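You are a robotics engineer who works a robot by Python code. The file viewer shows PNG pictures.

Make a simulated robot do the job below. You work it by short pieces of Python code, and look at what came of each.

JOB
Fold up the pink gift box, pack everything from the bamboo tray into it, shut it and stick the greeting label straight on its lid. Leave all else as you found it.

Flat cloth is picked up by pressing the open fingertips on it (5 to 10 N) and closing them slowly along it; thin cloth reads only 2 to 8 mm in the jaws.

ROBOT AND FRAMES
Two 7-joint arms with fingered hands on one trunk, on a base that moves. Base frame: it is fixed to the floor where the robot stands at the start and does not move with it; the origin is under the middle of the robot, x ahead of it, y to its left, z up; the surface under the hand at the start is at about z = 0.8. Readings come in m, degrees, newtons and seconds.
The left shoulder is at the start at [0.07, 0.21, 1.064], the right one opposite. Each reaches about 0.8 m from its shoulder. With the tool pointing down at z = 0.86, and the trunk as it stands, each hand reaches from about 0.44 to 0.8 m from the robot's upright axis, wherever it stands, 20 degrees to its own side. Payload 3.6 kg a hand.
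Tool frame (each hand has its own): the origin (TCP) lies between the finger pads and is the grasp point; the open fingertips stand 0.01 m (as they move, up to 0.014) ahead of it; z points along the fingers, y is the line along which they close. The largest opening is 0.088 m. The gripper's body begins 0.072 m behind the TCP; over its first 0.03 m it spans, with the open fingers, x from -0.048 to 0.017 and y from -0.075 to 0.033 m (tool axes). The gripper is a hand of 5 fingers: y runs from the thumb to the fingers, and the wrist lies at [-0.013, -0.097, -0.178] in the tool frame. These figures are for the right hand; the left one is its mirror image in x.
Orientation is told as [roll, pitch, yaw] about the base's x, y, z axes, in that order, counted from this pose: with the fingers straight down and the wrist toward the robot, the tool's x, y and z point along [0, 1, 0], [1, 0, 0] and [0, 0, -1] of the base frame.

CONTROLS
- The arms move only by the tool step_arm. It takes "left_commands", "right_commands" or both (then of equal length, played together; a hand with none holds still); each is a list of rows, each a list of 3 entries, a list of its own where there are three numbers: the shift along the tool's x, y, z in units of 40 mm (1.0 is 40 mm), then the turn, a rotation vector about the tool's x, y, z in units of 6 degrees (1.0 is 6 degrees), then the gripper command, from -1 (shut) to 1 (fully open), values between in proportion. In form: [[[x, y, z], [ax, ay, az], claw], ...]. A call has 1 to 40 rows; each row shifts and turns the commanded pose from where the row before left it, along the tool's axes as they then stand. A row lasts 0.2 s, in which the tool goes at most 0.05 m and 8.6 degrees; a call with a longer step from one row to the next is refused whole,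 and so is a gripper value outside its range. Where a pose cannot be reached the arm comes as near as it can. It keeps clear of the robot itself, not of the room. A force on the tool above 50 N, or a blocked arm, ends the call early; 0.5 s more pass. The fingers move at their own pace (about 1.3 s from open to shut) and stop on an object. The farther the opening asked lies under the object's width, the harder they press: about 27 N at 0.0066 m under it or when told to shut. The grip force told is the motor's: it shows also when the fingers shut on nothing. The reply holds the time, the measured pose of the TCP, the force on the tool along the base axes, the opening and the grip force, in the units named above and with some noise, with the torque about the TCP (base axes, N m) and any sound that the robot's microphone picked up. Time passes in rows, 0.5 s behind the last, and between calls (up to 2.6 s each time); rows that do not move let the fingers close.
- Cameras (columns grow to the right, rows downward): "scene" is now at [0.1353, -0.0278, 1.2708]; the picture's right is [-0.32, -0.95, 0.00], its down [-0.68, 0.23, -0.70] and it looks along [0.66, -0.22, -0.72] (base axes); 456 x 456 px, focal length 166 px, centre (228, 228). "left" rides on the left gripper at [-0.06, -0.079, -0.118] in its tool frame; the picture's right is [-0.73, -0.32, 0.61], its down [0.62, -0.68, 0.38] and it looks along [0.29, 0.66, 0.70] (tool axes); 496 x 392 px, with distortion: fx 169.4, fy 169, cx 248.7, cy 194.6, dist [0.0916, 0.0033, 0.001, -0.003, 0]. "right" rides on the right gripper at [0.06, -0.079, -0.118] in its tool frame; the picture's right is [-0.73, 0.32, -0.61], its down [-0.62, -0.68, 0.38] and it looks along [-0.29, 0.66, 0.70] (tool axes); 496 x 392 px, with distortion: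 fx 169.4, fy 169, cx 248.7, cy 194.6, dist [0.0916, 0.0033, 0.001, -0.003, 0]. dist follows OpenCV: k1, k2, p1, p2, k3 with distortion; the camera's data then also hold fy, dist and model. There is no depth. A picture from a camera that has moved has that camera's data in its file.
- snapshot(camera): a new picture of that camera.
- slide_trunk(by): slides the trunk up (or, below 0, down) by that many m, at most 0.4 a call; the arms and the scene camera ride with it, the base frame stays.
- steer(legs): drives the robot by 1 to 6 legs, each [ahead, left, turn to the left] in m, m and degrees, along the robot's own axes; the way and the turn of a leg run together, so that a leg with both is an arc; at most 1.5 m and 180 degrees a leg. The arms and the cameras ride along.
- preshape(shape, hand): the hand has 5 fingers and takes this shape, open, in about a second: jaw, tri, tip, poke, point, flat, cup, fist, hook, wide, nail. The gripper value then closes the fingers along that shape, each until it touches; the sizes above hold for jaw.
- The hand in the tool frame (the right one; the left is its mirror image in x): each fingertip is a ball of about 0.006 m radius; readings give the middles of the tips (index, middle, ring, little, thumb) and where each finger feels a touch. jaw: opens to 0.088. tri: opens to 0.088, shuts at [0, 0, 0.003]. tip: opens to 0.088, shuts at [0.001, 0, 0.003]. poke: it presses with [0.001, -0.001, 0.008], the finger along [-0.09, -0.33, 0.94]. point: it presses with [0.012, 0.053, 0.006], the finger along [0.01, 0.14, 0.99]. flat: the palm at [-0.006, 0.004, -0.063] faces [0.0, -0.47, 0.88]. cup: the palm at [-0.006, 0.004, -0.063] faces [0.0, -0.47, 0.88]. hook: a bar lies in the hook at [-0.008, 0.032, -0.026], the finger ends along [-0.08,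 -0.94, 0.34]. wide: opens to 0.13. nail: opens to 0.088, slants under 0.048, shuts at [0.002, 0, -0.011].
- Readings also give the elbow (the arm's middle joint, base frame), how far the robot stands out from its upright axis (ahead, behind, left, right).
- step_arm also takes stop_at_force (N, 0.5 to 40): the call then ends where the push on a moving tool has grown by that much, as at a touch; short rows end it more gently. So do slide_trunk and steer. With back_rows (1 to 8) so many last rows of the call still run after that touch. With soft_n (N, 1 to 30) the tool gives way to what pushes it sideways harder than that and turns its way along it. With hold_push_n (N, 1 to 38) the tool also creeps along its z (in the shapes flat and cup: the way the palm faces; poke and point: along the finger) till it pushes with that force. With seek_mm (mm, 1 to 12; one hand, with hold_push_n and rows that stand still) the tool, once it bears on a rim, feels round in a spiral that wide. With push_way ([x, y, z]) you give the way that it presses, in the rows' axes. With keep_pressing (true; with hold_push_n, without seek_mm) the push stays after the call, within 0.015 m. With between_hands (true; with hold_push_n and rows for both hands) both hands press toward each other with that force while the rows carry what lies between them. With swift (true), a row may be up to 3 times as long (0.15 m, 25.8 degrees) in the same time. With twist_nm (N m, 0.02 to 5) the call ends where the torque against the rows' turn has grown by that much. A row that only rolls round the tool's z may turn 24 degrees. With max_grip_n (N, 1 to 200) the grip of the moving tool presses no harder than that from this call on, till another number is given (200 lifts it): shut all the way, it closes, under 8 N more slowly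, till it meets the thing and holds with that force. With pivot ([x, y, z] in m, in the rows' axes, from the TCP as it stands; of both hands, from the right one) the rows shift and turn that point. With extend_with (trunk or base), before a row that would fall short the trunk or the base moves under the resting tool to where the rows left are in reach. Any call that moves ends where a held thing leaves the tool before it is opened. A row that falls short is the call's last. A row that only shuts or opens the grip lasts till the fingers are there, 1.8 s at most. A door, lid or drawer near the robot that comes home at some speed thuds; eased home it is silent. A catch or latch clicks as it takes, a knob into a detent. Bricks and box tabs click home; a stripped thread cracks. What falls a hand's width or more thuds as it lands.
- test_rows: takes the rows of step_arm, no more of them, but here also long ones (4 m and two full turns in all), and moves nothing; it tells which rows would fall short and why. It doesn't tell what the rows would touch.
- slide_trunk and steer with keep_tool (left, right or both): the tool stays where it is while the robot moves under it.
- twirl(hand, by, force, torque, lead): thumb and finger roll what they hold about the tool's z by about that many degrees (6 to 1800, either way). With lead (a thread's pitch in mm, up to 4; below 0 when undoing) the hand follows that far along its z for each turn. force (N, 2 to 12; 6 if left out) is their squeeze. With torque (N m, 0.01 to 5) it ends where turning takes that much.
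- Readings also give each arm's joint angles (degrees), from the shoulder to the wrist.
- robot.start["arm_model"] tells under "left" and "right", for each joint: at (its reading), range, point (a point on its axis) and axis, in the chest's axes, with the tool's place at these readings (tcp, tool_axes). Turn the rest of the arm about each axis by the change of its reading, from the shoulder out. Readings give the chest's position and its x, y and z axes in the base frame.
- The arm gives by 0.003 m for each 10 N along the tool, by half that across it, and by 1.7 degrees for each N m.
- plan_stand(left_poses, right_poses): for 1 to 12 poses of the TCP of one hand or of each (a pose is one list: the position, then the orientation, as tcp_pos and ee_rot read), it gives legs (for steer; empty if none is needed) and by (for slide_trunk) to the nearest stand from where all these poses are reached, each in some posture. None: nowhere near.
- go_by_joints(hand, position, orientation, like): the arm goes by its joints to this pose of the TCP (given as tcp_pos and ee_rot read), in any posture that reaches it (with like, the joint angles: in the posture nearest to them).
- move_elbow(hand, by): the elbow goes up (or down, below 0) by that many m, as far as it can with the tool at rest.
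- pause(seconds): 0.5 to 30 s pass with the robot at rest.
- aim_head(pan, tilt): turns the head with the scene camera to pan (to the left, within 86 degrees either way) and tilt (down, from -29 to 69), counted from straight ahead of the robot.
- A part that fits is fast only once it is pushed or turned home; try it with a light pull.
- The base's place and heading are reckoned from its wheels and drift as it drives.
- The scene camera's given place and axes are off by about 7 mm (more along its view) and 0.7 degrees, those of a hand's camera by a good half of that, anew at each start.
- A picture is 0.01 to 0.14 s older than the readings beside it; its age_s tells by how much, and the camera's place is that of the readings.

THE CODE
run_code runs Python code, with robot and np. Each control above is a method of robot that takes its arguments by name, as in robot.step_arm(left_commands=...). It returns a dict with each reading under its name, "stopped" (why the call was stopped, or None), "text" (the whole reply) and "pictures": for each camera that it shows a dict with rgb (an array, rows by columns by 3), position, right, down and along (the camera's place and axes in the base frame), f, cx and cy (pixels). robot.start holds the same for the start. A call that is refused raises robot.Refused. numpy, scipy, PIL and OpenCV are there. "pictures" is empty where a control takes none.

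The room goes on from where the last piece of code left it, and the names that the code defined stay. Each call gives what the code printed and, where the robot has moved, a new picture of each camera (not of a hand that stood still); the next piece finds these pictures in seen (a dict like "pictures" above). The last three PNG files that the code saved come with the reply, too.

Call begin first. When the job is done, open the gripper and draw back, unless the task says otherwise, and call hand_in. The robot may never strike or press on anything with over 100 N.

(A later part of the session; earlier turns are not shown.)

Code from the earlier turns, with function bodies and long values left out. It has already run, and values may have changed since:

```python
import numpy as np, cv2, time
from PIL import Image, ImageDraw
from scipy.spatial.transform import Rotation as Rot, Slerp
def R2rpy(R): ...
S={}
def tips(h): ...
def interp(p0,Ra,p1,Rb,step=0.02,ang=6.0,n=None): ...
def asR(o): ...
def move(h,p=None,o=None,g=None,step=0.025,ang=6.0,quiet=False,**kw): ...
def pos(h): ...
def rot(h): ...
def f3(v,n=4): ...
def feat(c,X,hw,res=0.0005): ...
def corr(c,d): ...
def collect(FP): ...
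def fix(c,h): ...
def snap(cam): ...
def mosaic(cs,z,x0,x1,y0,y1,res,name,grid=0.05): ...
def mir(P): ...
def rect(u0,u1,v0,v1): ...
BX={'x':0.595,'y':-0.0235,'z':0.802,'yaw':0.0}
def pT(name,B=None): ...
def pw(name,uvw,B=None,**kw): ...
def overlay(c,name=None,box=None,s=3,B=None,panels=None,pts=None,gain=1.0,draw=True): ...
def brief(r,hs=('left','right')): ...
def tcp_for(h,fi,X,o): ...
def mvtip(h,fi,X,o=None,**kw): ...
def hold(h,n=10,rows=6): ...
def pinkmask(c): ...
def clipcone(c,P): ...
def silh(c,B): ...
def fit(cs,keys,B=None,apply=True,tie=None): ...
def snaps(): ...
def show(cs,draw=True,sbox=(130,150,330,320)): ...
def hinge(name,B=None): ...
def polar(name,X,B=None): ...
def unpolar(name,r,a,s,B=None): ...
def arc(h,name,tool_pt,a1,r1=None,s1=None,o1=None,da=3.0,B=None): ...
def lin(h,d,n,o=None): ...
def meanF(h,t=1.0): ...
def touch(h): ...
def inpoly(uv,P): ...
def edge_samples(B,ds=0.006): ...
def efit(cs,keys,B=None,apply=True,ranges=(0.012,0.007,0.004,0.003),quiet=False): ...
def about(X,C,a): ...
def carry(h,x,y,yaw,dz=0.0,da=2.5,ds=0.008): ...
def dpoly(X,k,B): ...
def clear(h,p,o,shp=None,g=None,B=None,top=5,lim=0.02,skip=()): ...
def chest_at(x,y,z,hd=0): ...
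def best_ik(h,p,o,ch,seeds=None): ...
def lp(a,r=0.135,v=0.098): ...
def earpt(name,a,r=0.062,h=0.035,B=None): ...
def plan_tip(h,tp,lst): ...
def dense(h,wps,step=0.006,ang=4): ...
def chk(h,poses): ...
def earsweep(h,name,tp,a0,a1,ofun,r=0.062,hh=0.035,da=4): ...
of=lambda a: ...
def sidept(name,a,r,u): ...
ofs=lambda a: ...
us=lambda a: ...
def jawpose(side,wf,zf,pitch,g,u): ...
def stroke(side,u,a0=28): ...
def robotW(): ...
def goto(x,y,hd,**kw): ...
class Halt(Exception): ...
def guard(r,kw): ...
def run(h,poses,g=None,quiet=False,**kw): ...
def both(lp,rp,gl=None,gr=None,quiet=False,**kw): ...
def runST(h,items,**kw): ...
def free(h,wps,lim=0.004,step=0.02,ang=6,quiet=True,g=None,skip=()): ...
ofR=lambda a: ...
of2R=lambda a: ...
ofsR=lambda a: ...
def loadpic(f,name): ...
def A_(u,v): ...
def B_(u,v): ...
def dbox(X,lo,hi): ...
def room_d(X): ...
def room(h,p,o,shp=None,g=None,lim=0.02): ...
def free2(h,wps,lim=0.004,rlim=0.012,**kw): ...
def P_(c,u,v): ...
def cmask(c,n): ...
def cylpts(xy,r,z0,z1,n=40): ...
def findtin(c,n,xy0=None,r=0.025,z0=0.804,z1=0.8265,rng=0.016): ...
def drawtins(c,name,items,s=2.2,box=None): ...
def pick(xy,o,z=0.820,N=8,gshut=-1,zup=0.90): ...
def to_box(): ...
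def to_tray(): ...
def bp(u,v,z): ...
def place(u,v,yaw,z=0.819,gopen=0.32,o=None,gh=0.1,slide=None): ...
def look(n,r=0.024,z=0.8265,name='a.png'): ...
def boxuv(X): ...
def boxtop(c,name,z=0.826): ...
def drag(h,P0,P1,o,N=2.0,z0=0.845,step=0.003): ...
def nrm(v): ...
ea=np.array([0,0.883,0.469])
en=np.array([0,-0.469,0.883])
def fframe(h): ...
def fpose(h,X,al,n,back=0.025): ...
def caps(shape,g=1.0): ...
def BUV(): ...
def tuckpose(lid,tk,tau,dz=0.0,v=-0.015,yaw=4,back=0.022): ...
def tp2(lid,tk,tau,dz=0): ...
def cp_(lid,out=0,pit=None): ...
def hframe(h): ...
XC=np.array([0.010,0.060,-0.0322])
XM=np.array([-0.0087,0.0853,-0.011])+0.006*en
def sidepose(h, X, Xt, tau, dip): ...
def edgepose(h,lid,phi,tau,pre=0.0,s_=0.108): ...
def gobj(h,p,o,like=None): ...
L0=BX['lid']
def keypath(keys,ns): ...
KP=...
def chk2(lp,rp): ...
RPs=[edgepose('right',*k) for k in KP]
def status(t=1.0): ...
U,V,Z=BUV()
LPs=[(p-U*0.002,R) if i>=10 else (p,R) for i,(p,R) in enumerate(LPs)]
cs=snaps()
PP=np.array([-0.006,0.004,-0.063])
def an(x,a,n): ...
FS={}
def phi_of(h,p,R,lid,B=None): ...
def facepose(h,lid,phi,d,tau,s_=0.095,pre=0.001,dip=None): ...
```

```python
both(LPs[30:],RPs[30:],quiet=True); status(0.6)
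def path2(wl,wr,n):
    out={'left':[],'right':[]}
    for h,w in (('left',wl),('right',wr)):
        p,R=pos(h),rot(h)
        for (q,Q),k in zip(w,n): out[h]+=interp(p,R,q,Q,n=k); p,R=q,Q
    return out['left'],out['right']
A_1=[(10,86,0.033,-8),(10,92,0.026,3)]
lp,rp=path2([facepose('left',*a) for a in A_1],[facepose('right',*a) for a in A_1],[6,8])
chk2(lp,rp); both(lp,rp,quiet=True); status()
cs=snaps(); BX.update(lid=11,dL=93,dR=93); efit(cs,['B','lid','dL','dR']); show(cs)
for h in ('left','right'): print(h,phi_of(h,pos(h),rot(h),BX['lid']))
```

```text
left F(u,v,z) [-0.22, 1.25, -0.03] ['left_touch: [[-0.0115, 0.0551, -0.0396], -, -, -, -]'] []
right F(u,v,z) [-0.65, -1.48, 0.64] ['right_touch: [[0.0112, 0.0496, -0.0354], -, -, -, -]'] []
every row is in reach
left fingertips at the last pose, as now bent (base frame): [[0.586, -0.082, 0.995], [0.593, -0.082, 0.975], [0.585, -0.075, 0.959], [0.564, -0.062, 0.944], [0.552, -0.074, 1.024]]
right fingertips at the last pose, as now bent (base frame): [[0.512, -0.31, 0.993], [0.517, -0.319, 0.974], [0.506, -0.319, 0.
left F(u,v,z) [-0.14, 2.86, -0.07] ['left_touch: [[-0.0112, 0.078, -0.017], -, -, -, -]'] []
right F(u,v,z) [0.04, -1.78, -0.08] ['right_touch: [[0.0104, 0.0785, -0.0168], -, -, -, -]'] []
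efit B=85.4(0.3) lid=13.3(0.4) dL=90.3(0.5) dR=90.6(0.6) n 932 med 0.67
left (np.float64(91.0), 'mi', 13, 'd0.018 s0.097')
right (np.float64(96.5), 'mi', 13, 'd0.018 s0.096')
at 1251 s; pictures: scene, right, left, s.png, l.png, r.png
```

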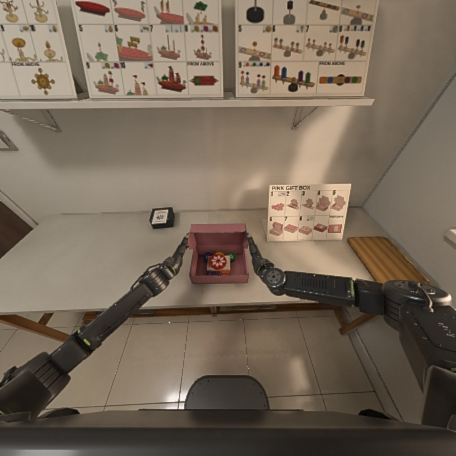

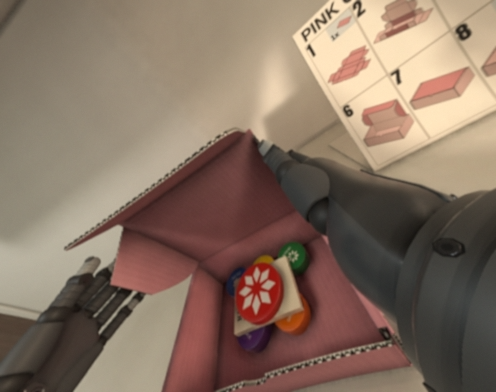

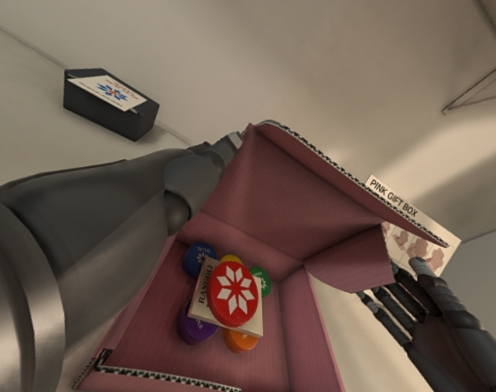

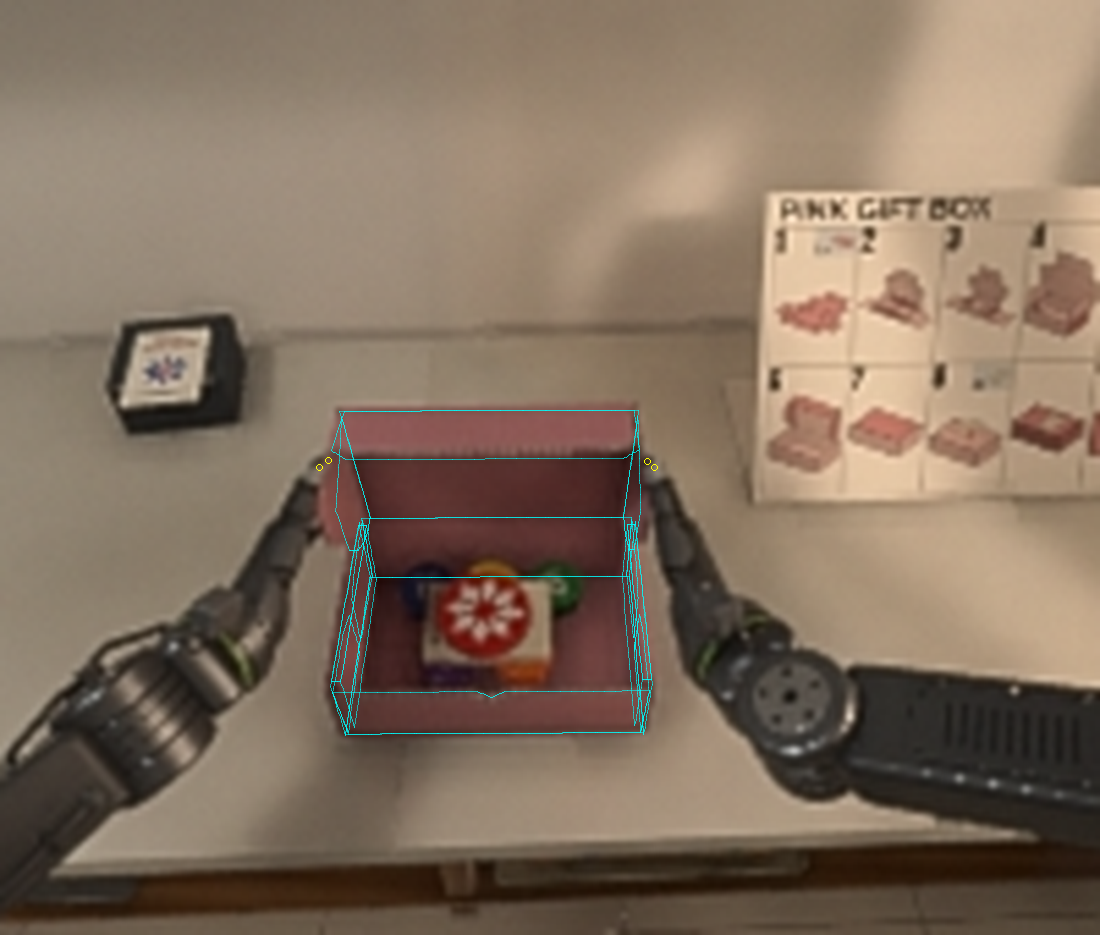

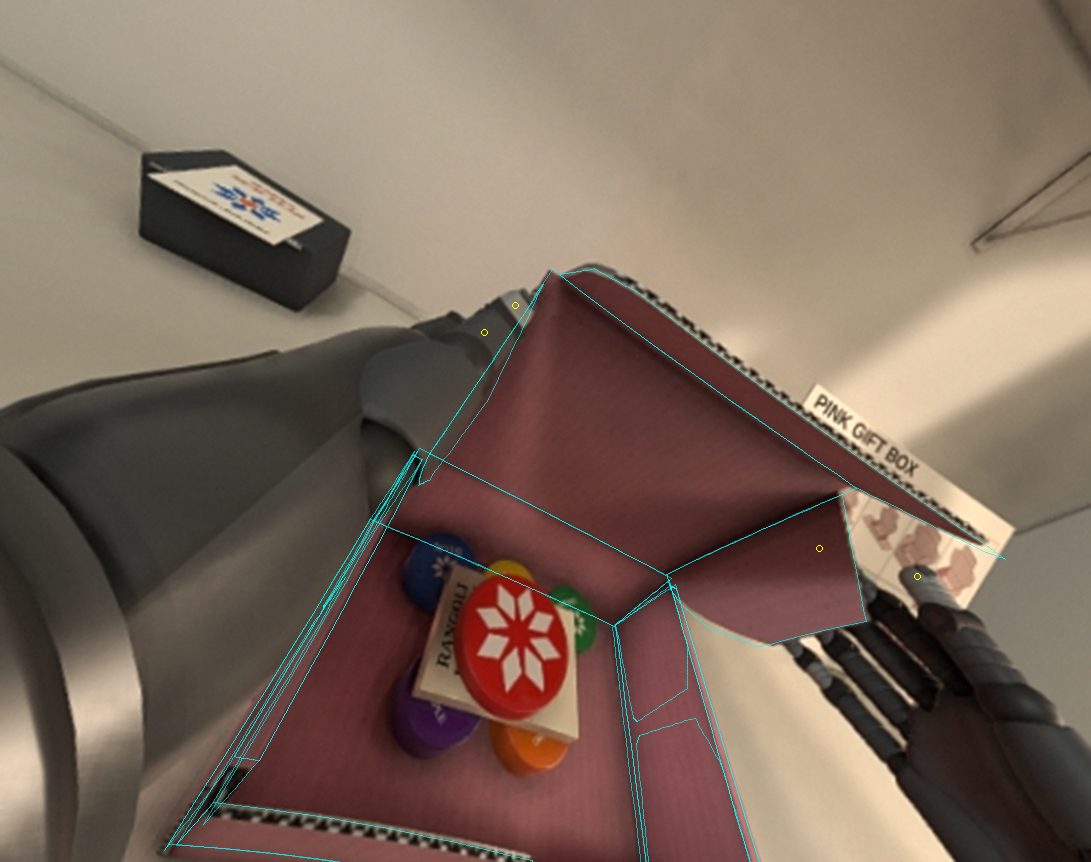

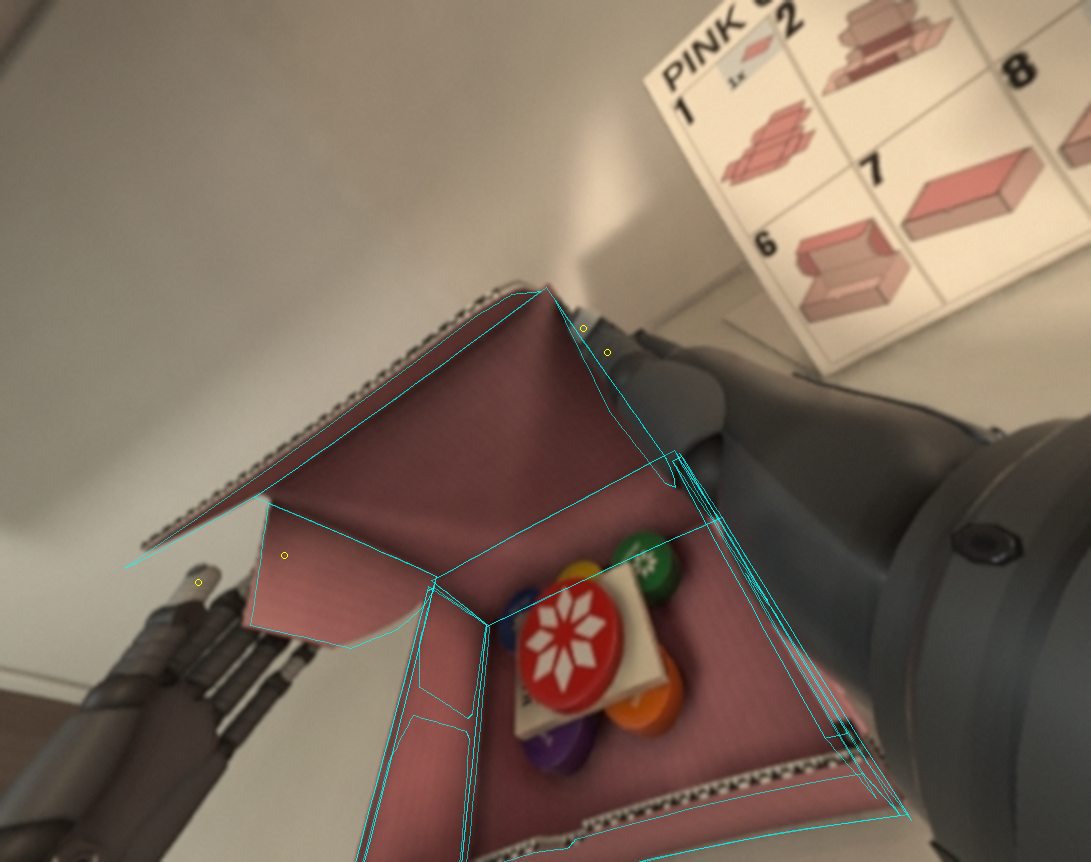

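```python
for a,b in ((76,82),(82,86)):
    B=dict(BX,dL=a,dR=b); efit(cs,['lid','dL','dR'],B=B,apply=False,ranges=(0.004,0.003))
    efit(cs[:1],['dL','dR'],B=B,apply=False,ranges=(0.005,0.003))
c=cs[0]
ims=[overlay(c,None,(180,220,260,260),12,B=dict(BX,dL=78,dR=85),panels=['dL','dR','lid','pL','pR']),overlay(c,None,(180,220,260,260),12,draw=False,gain=1.4)]
Image.fromarray(np.vstack([np.array(i) for i in ims])).save('a.png')
print(f3(tips('left')),f3(tips('right')))
for h in ('left','right'): print(f3(boxuv(tips(h)[0])),f3(boxuv(tips(h)[1])))
```

```text
efit lid=13.3(0.1) dL=78.5(1.0) dR=87.7(0.8) n 896 med 0.7
efit dL=77.2(1.1) dR=87.4(1.1) n 478 med 0.75
efit lid=13.3(0.1) dL=84.0(1.1) dR=89.1(0.6) n 914 med 0.71
efit dL=78.5(1.1) dR=88.5(0.9) n 472 med 0.75
[[0.5872, 0.0735, 0.996], [0.5943, 0.0759, 0.9756], [0.5841, 0.0802, 0.9596], [0.56, 0.0867, 0.9448], [0.5529, 0.0716, 1.0248]] [[0.575, -0.1698, 0.9942], [0.5809, -0.1744, 0.9739], [0.5701, -0.1768, 0.9582], [0.5471, -0.1832, 0.943], [0.5409, -0.1675, 1.0237]]
[0.0462, 0.1237] [0.0532, 0.1265]
[0.0459, -0.1199] [0.0521, -0.1242]
at 1251 s; pictures: a.png
```

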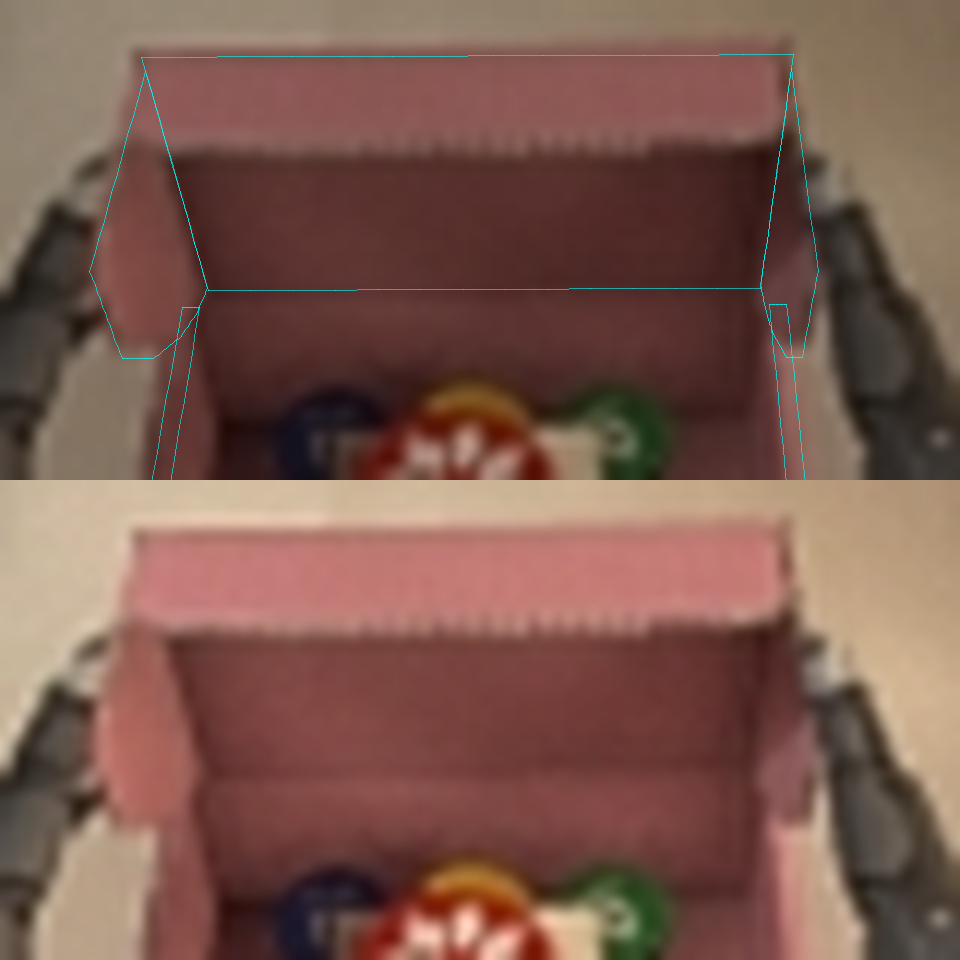

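```python
U,V,Z=BUV()
CUR={'left':facepose('left',10,92,0.026,3),'right':facepose('right',10,92,0.026,3)}
def go2(T,n=3):
    lp,rp=path2([T['left']],[T['right']],[n]); both(lp,rp,quiet=True)
CUR={'left':(CUR['left'][0]-V*0.0045,CUR['left'][1]),'right':(CUR['right'][0]+V*0.004,CUR['right'][1])}
go2(CUR); status()
cs=snaps(); BX.update(dL=91,dR=94); efit(cs,['x','y','lid','dL','dR'],ranges=(0.005,0.003),apply=False); show(cs[1:])
c=cs[0]
ims=[overlay(c,None,(180,220,260,260),12,B=dict(BX,dL=90,dR=90,y=BX['y']+0.002),panels=['dL','dR','lid','pL','pR']),overlay(c,None,(180,220,260,260),12,draw=False,gain=1.4)]
Image.fromarray(np.vstack([np.array(i) for i in ims])).save('a.png')
for h in ('left','right'): print(f3(boxuv(tips(h)[0])),f3(boxuv(tips(h)[1])))
```

```text
left F(u,v,z) [0.52, 2.96, -0.29] ['left_touch: [[-0.011, 0.08, -0.0163], -, -, -, -]'] []
right F(u,v,z) [-0.43, -2.83, -0.88] ['right_touch: [[0.0107, 0.0769, -0.0133], -, -, -, -]'] []
efit x=0.5365 y=-0.0468 lid=13.5(0.1) dL=92.9(0.6) dR=97.3(0.5) n 899 med 0.67
[0.0436, 0.1167] [0.0509, 0.1204]
[0.0434, -0.1133] [0.0515, -0.1194]
at 1256 s; pictures: scene, right, left, l.png, r.png, a.png
```

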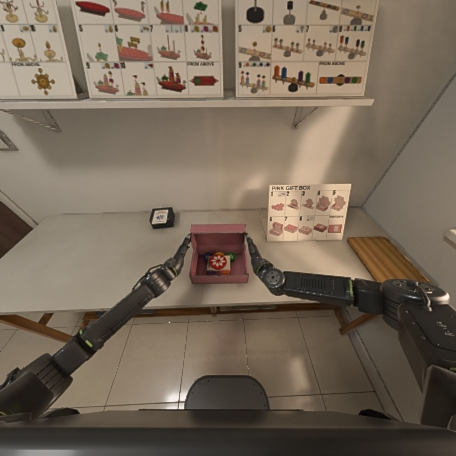

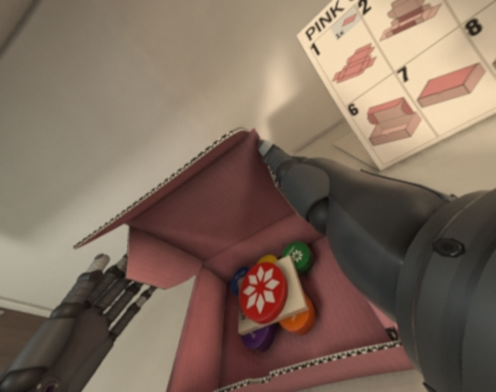

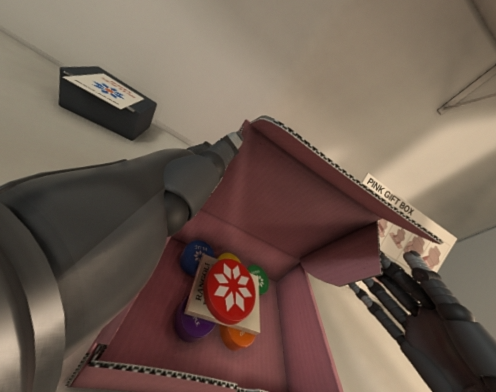

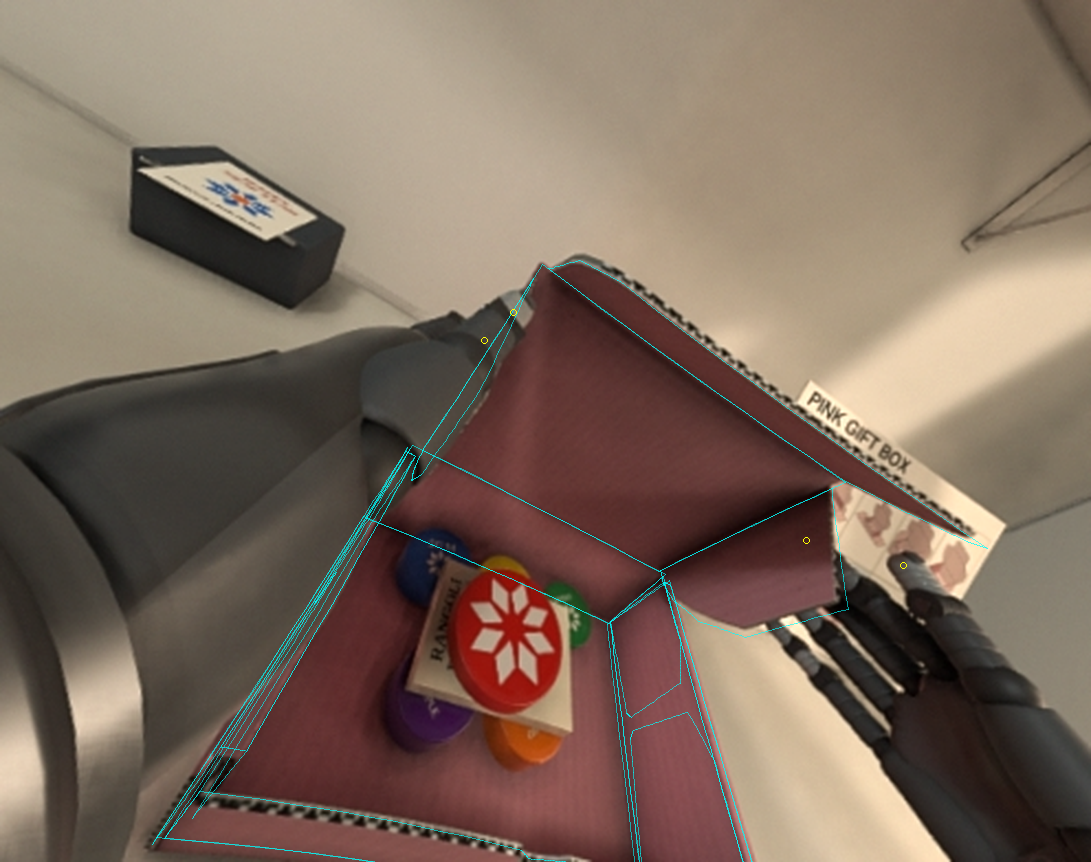

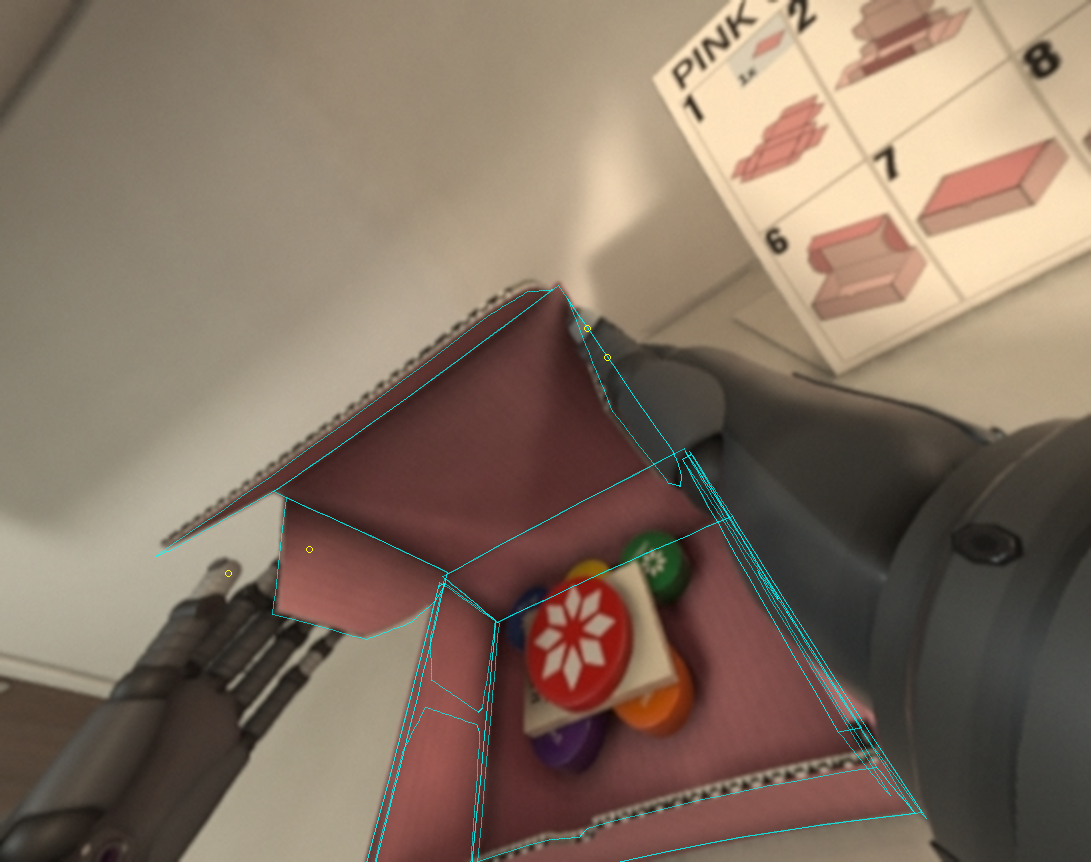

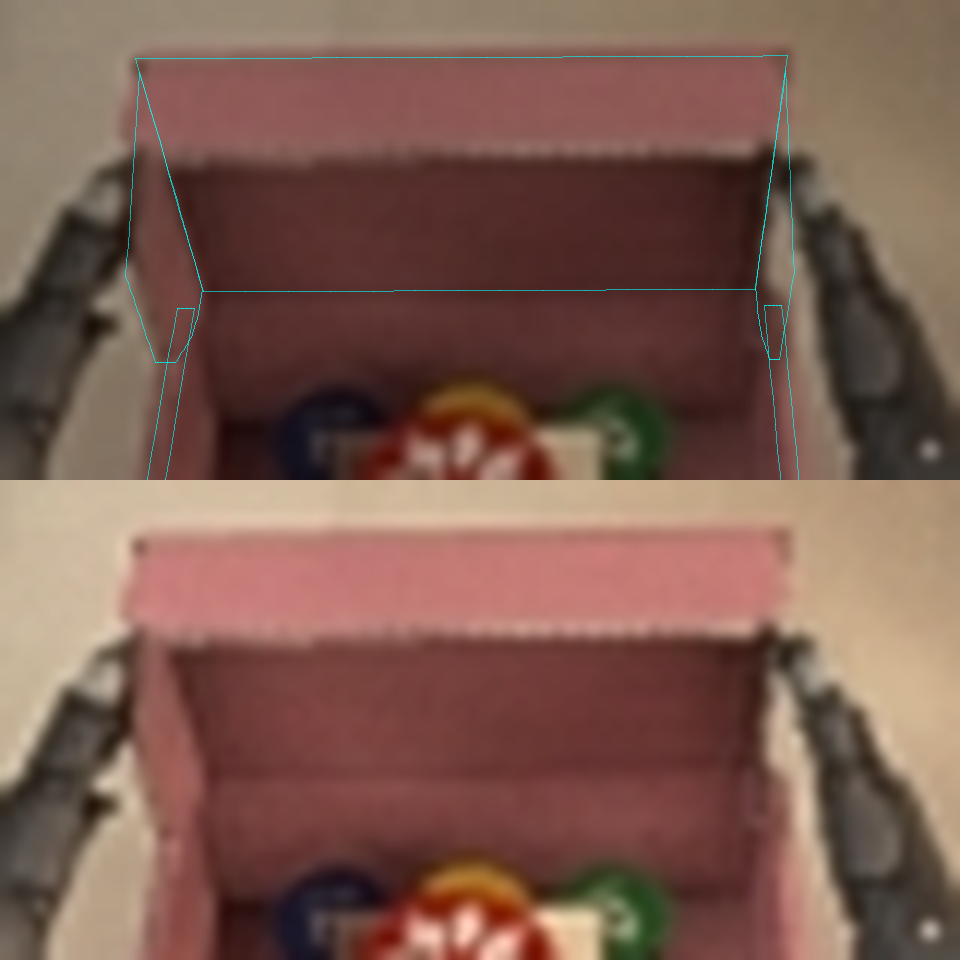

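```python
BX.update(x=0.536,y=-0.0465,B=85.4,lid=13.4,dL=94,dR=98)
U,V,Z=BUV()
XI={h:np.array(S[h+'_fingertips'][0]) for h in ('left','right')}
CUR['right']=(CUR['right'][0]-V*0.0005,CUR['right'][1])
Rl,tl=pT('lid'); LC={h:Rl.T@(CUR[h][0]+CUR[h][1]@XI[h]-tl) for h in CUR}; print({h:f3(LC[h]) for h in LC})
def lowpose(h,th):
    f=np.clip((81.2-th)/20,0,1); Bw=85.4+3.6*f; b=dict(BX,B=Bw,lid=180-th-Bw); R_,t_=pT('lid',b); s=1 if h=='left' else -1
    R=Rot.from_rotvec(-s*Z*np.radians(6*np.clip((81.2-th)/30,0,1))).as_matrix()@CUR[h][1]
    return R_@LC[h]+t_-R@XI[h],R
ths=np.arange(79.5,44,-1.5)
LL=[lowpose('left',t) for t in ths]; RLw=[lowpose('right',t) for t in ths]
chk2(LL,RLw)
for h,P_s in (('left',LL),('right',RLw)): print(clear(h,*P_s[-1],B=dict(B=89,lid=180-45-89,dL=92,dR=92)))
both(LL[:10],RLw[:10],quiet=True); status()
cs=snaps(); BX.update(B=88,lid=26); efit(cs,['x','y','B','lid'],ranges=(0.008,0.005,0.003)); show(cs,draw=False,sbox=(170,200,270,290))
```

```text
{'left': [0.2755, 0.1152, 0.0233], 'right': [0.2754, -0.1159, 0.0241]}
every row is in reach
left fingertips at the last pose, as now bent (base frame): [[0.521, -0.069, 0.95], [0.529, -0.068, 0.93], [0.522, -0.06, 0.914], [0.502, -0.045, 0.898], [0.489, -0.056, 0.978]]
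right fingertips at the last pose, as now bent (base frame): [[0.449, -0.297, 0.95], [0.457, -0.298, 0.929], [0.446, -0.298, 0.912
[(-8, 'f1_0', 'dL'), (-3, 'th1', 'tuck'), (5, 'f3_0', 'pL'), (6, 'f3_0', 'sL'), (8, 'f3_0', 'iL')]
[(-5, 'f1_0', 'dR'), (0, 'th1', 'tuck'), (4, 'f3_0', 'pR'), (6, 'f3_0', 'sR'), (9, 'f3_0', 'eFR')]
left F(u,v,z) [0.54, 2.04, 0.23] ['left_touch: [[-0.0112, 0.0784, -0.0166], -, -, -, -]'] []
right F(u,v,z) [-0.57, -1.46, 0.29] ['right_touch: [[0.0107, 0.0807, -0.0193], -, -, -, -]'] []
efit x=0.5362 y=-0.0486 B=86.8(0.3) lid=27.4(0.4) n 927 med 0.68
at 1262 s; pictures: scene, right, left, s.png, l.png, r.png
```

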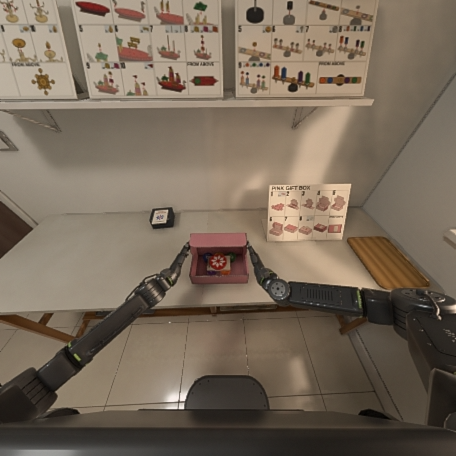

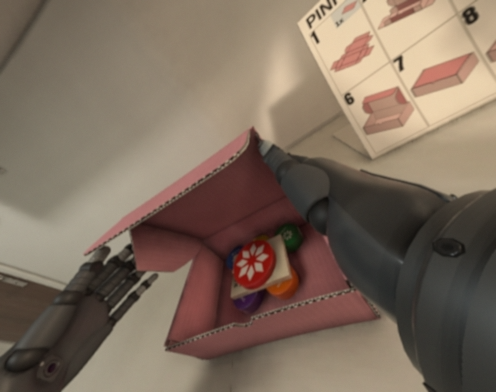

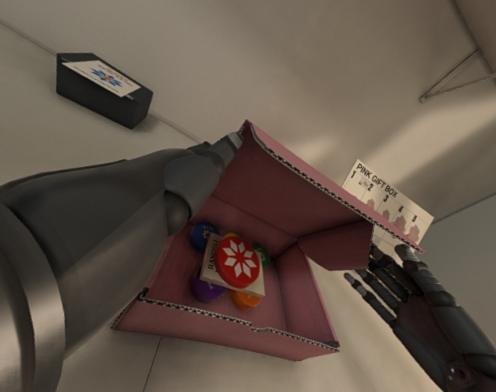

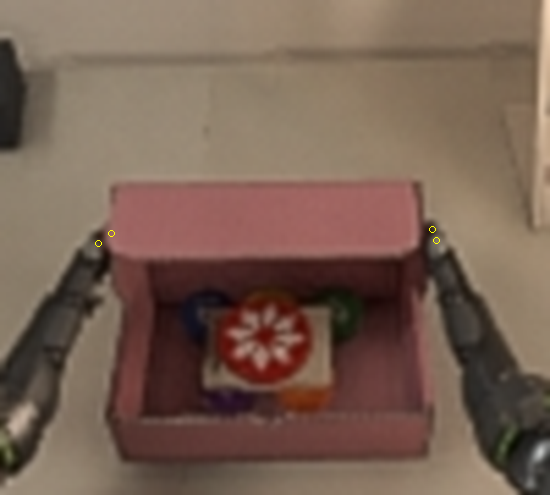

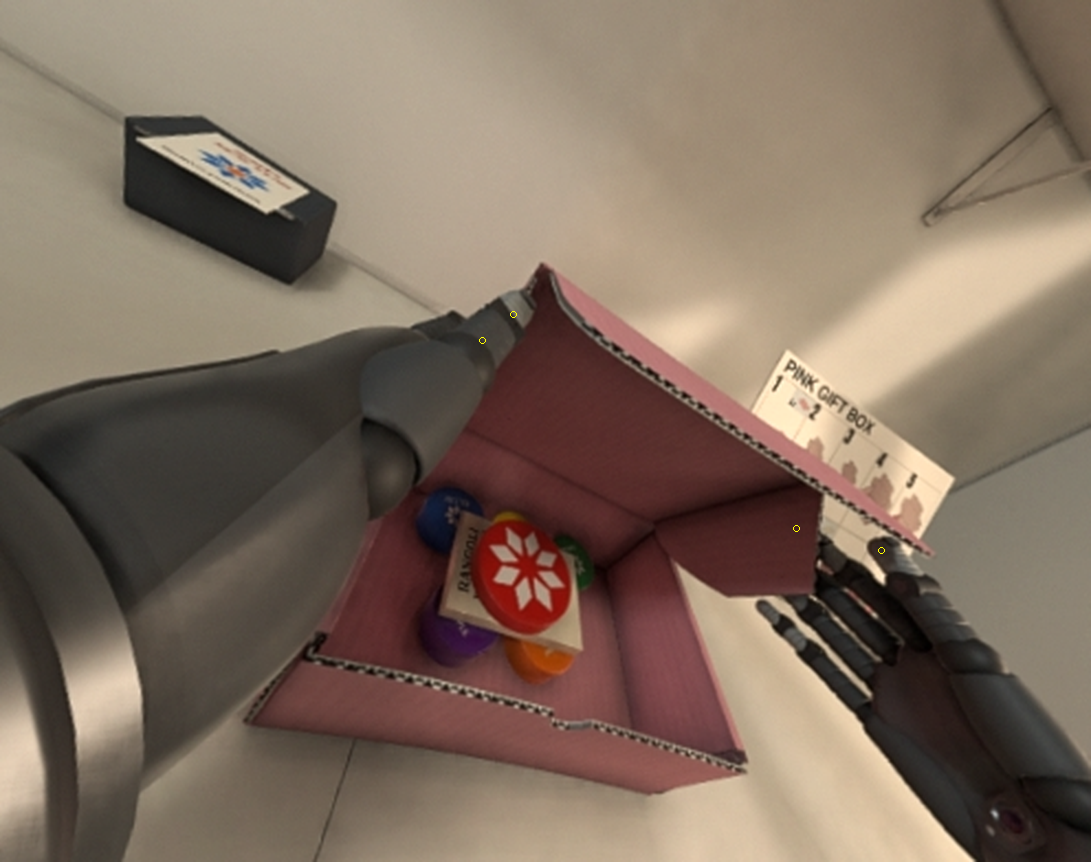

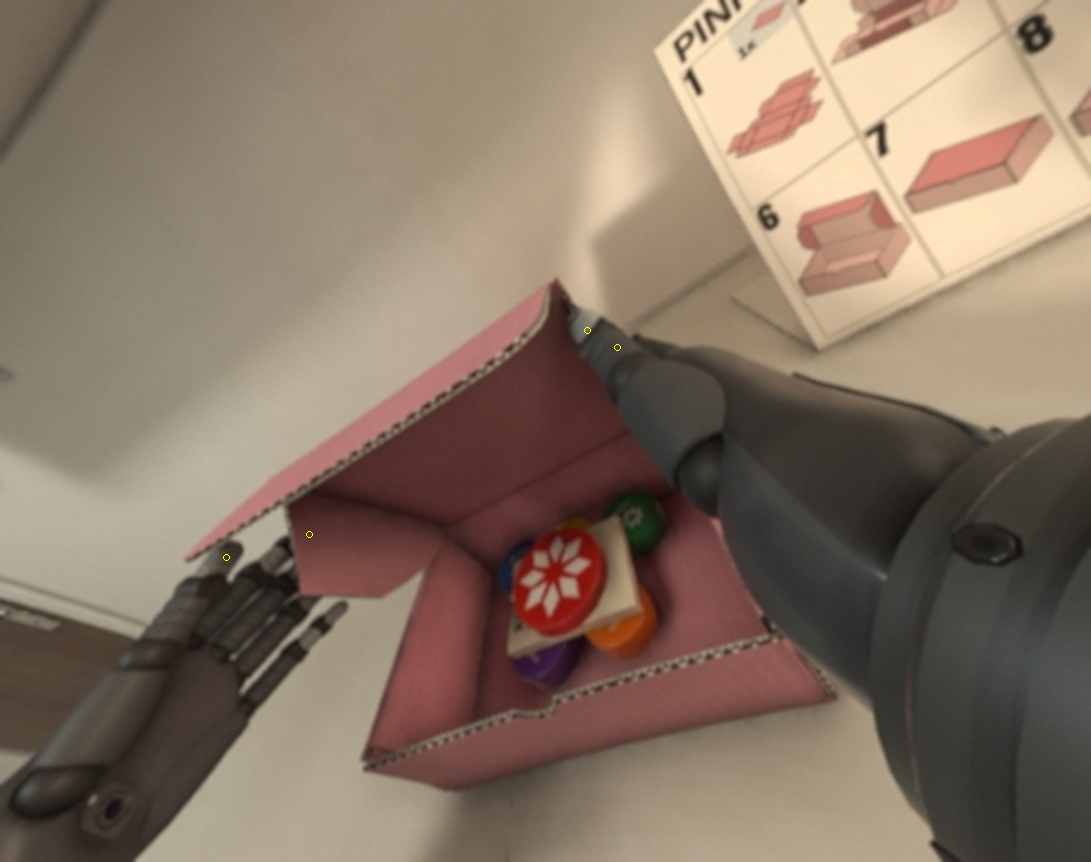

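```python
for a in (88,94): efit(cs,['x','y','yaw','lid','dL','dR'],B=dict(BX,dL=a,dR=a),ranges=(0.005,0.003),apply=False)
c=cs[0]
ims=[overlay(c,None,(180,225,260,265),12,B=dict(BX,dL=90,dR=90,y=-0.0465),panels=['dL','dR','lid','pL','pR']),overlay(c,None,(180,225,260,265),12,draw=False,gain=1.4)]
Image.fromarray(np.vstack([np.array(i) for i in ims])).save('a.png')
overlay(cs[1],'b.png',(270,200,400,300),8,draw=False,gain=1.8); overlay(cs[2],'c.png',(110,205,240,305),8,draw=False,gain=1.5)
for h in ('left','right'): print(f3(boxuv(tips(h)[0])),f3(boxuv(tips(h)[1])))
```

```text
efit x=0.5362 y=-0.0476 yaw=-2.0(0.1) lid=27.4(0.1) dL=92.1(1.1) dR=85.9(0.8) n 946 med 0.57
efit x=0.5362 y=-0.0477 yaw=-2.1(0.1) lid=27.4(0.1) dL=94.5(0.5) dR=89.5(1.2) n 937 med 0.58
[0.0102, 0.119] [0.0173, 0.1214]
[0.0133, -0.1215] [0.0198, -0.1216]
at 1262 s; pictures: a.png, b.png, c.png
```

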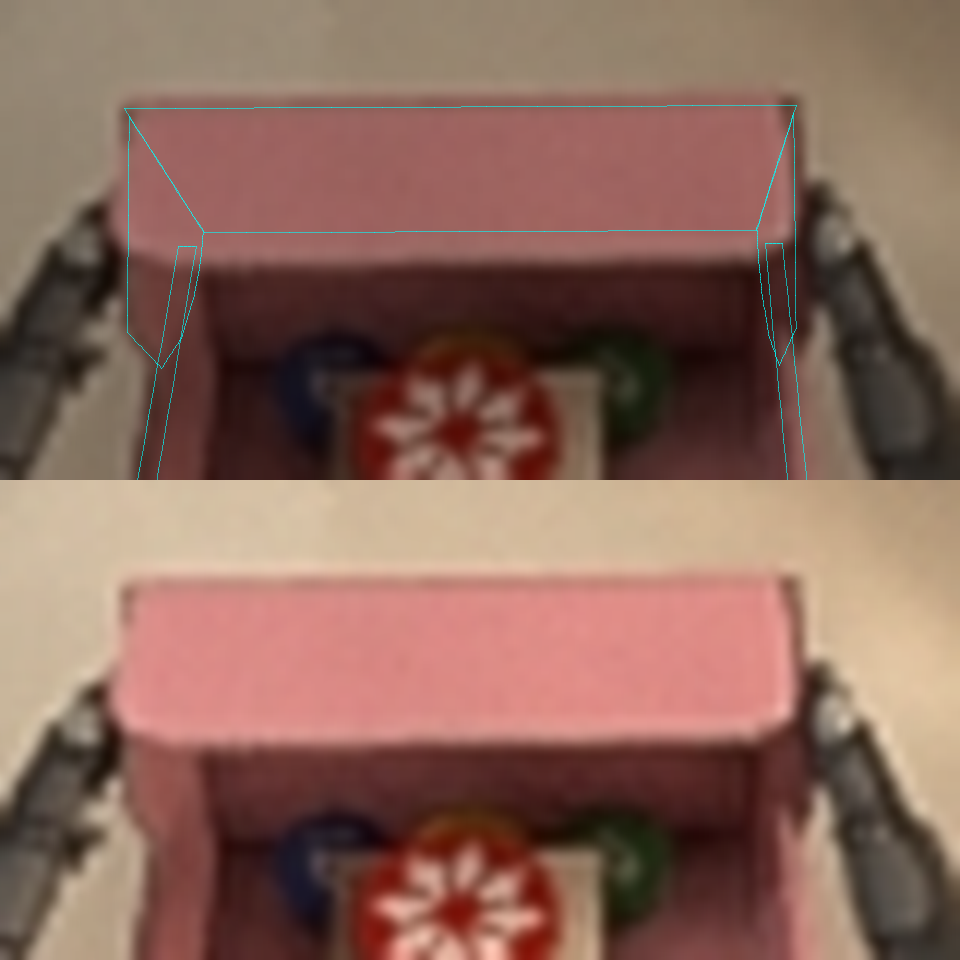

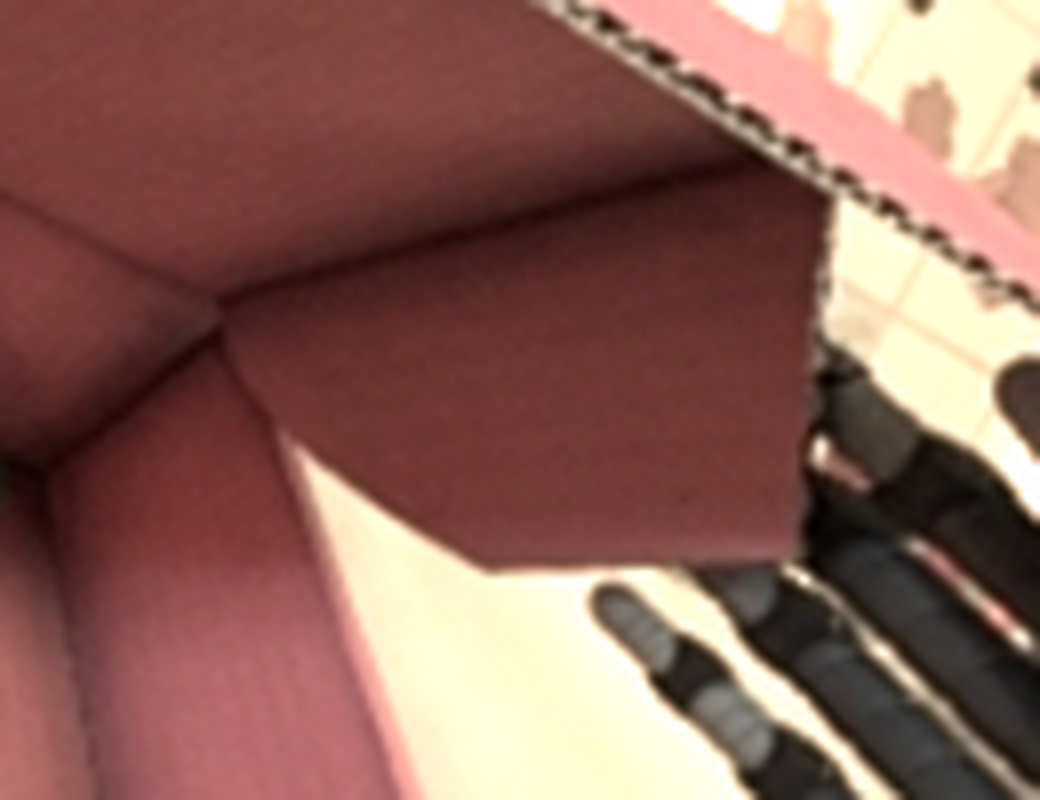

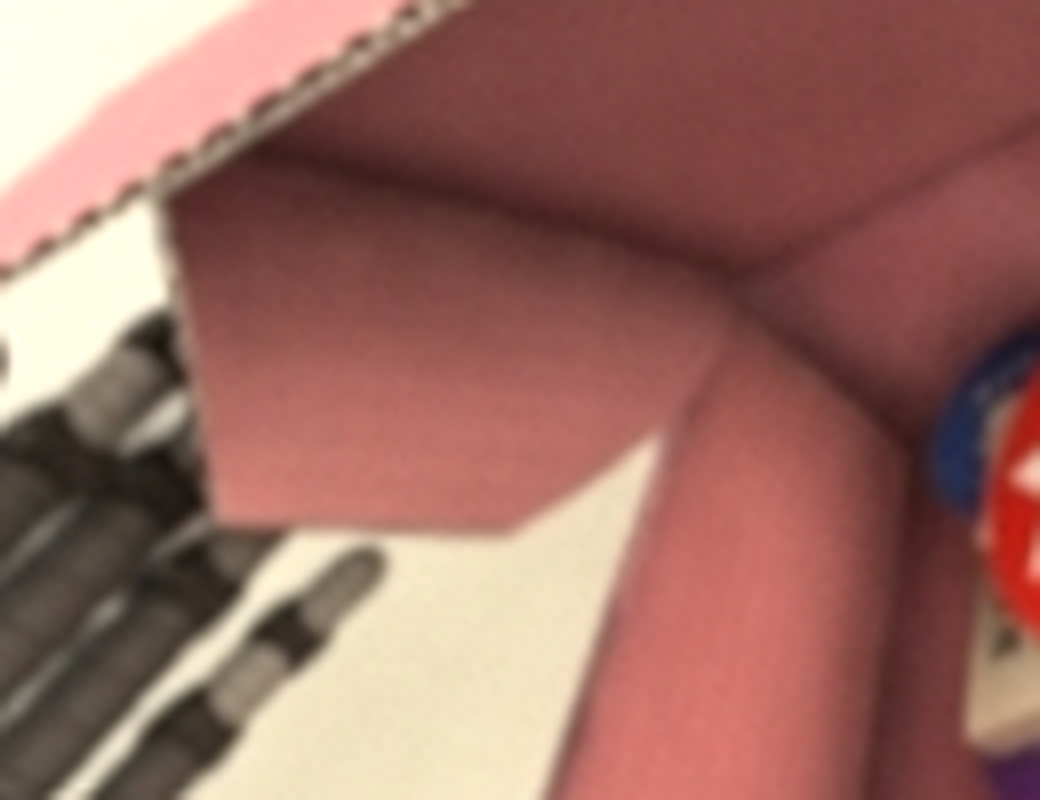

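```python
import inspect
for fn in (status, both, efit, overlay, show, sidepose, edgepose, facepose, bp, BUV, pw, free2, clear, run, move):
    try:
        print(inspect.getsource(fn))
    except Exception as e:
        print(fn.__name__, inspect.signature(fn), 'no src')
print(BX)
print(len(LL), len(RLw))
for h in ('left','right'):
    print(h, pos(h), R2rpy(rot(h)), [np.round(boxuv(t),4) for t in tips(h)])
```

```text
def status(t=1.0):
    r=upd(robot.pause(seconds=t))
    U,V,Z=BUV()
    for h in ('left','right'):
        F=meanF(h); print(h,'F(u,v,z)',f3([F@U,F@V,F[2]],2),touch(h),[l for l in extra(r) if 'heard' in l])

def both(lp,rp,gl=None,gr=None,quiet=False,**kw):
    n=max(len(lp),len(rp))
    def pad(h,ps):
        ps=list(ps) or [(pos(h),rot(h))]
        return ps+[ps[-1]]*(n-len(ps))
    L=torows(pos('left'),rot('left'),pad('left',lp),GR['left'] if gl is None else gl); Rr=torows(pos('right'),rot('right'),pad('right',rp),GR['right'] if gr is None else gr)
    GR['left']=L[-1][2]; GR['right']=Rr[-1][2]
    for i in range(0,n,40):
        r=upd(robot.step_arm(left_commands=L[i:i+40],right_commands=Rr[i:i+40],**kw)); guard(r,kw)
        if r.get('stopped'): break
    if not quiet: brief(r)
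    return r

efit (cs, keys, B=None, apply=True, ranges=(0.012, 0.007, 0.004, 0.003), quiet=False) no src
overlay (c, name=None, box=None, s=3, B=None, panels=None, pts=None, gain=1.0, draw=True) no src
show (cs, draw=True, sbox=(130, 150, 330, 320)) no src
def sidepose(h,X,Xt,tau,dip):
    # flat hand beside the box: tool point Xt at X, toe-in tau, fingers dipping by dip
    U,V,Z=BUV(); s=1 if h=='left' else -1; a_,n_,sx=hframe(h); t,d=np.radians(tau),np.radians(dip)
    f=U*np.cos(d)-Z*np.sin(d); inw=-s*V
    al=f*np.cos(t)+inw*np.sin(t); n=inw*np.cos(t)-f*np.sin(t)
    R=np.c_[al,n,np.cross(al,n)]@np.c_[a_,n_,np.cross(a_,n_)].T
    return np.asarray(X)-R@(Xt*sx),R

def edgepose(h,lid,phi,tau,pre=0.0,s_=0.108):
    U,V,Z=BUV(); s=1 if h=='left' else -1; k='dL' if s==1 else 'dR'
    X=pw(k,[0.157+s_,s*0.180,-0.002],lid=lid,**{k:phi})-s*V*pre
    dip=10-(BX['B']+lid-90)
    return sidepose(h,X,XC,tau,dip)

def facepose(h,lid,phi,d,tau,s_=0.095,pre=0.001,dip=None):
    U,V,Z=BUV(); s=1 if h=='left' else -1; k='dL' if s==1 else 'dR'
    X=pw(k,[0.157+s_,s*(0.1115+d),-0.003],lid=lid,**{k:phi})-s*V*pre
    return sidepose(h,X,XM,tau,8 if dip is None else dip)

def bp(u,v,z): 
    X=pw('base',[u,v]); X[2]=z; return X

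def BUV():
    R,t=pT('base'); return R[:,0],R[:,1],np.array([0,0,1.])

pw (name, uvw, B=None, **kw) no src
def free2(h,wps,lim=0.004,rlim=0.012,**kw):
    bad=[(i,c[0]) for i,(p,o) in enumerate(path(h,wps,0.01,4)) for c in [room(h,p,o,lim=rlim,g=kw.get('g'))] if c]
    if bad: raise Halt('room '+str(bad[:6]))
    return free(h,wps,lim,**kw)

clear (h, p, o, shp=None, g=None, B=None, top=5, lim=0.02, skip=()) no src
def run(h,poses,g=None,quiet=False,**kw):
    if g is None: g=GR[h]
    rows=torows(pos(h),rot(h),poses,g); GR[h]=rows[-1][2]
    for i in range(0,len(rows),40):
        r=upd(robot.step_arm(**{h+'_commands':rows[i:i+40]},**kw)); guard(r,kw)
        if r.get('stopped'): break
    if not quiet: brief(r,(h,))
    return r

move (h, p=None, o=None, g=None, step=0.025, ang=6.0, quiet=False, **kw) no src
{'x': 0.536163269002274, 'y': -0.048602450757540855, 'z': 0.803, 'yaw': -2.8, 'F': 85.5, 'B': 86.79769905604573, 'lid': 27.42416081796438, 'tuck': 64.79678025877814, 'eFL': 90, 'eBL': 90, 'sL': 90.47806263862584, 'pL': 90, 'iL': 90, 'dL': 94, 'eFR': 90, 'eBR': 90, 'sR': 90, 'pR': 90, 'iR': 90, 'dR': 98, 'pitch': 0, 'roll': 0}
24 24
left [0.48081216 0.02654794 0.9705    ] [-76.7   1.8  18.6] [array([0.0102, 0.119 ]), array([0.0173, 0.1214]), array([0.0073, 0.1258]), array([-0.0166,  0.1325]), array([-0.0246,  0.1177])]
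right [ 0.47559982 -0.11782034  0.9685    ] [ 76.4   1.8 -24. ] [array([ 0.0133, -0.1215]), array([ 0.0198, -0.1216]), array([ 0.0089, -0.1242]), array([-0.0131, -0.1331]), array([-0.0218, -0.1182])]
at 1262 s; pictures: none, as the robot has not moved
```

```python
cs=snaps()
show(cs)
status(0.6)
for i in (0,5,9,10,15,20,23):
    print(i,f3(LL[i][0],4),f3(R2rpy(LL[i][1]),1),f3(RLw[i][0],4),f3(R2rpy(RLw[i][1]),1))
print(XM,XC)
```

```text
left F(u,v,z) [0.14, 2.15, 0.18] ['left_touch: [[-0.011, 0.0787, -0.0161], -, -, -, -]'] []
right F(u,v,z) [-0.42, -1.9, 0.31] ['right_touch: [[0.011, 0.0791, -0.0171], -, -, -, -]'] []
0 [0.5121, 0.021, 0.9827] [-76.7, 2.0, 21.3] [0.5054, -0.1151, 0.9826] [76.7, 2.0, -26.9]
5 [0.4948, 0.0236, 0.976] [-76.7, 2.0, 19.8] [0.4881, -0.116, 0.9759] [76.7, 2.0, -25.4]
9 [0.4817, 0.0257, 0.9693] [-76.7, 2.0, 18.6] [0.475, -0.1167, 0.9692] [76.7, 2.0, -24.2]
10 [0.4785, 0.0262, 0.9675] [-76.7, 2.0, 18.3] [0.4718, -0.1169, 0.9673] [76.7, 2.0, -23.9]
15 [0.4646, 0.0287, 0.9573] [-76.7, 2.0, 16.8] [0.4578, -0.118, 0.957] [76.7, 2.0, -22.4]
20 [0.4533, 0.0307, 0.9456] [-76.7, 2.0, 15.6] [0.4465, -0.1189, 0.9452] [76.7, 2.0, -21.2]
23 [0.4477, 0.031, 0.9379] [-76.7, 2.0, 15.6] [0.4409, -0.1186, 0.9375] [76.7, 2.0, -21.2]
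[-0.0087    0.082486 -0.005702] [ 0.01    0.06   -0.0322]
at 1265 s; pictures: scene, right, s.png, l.png, r.png
```

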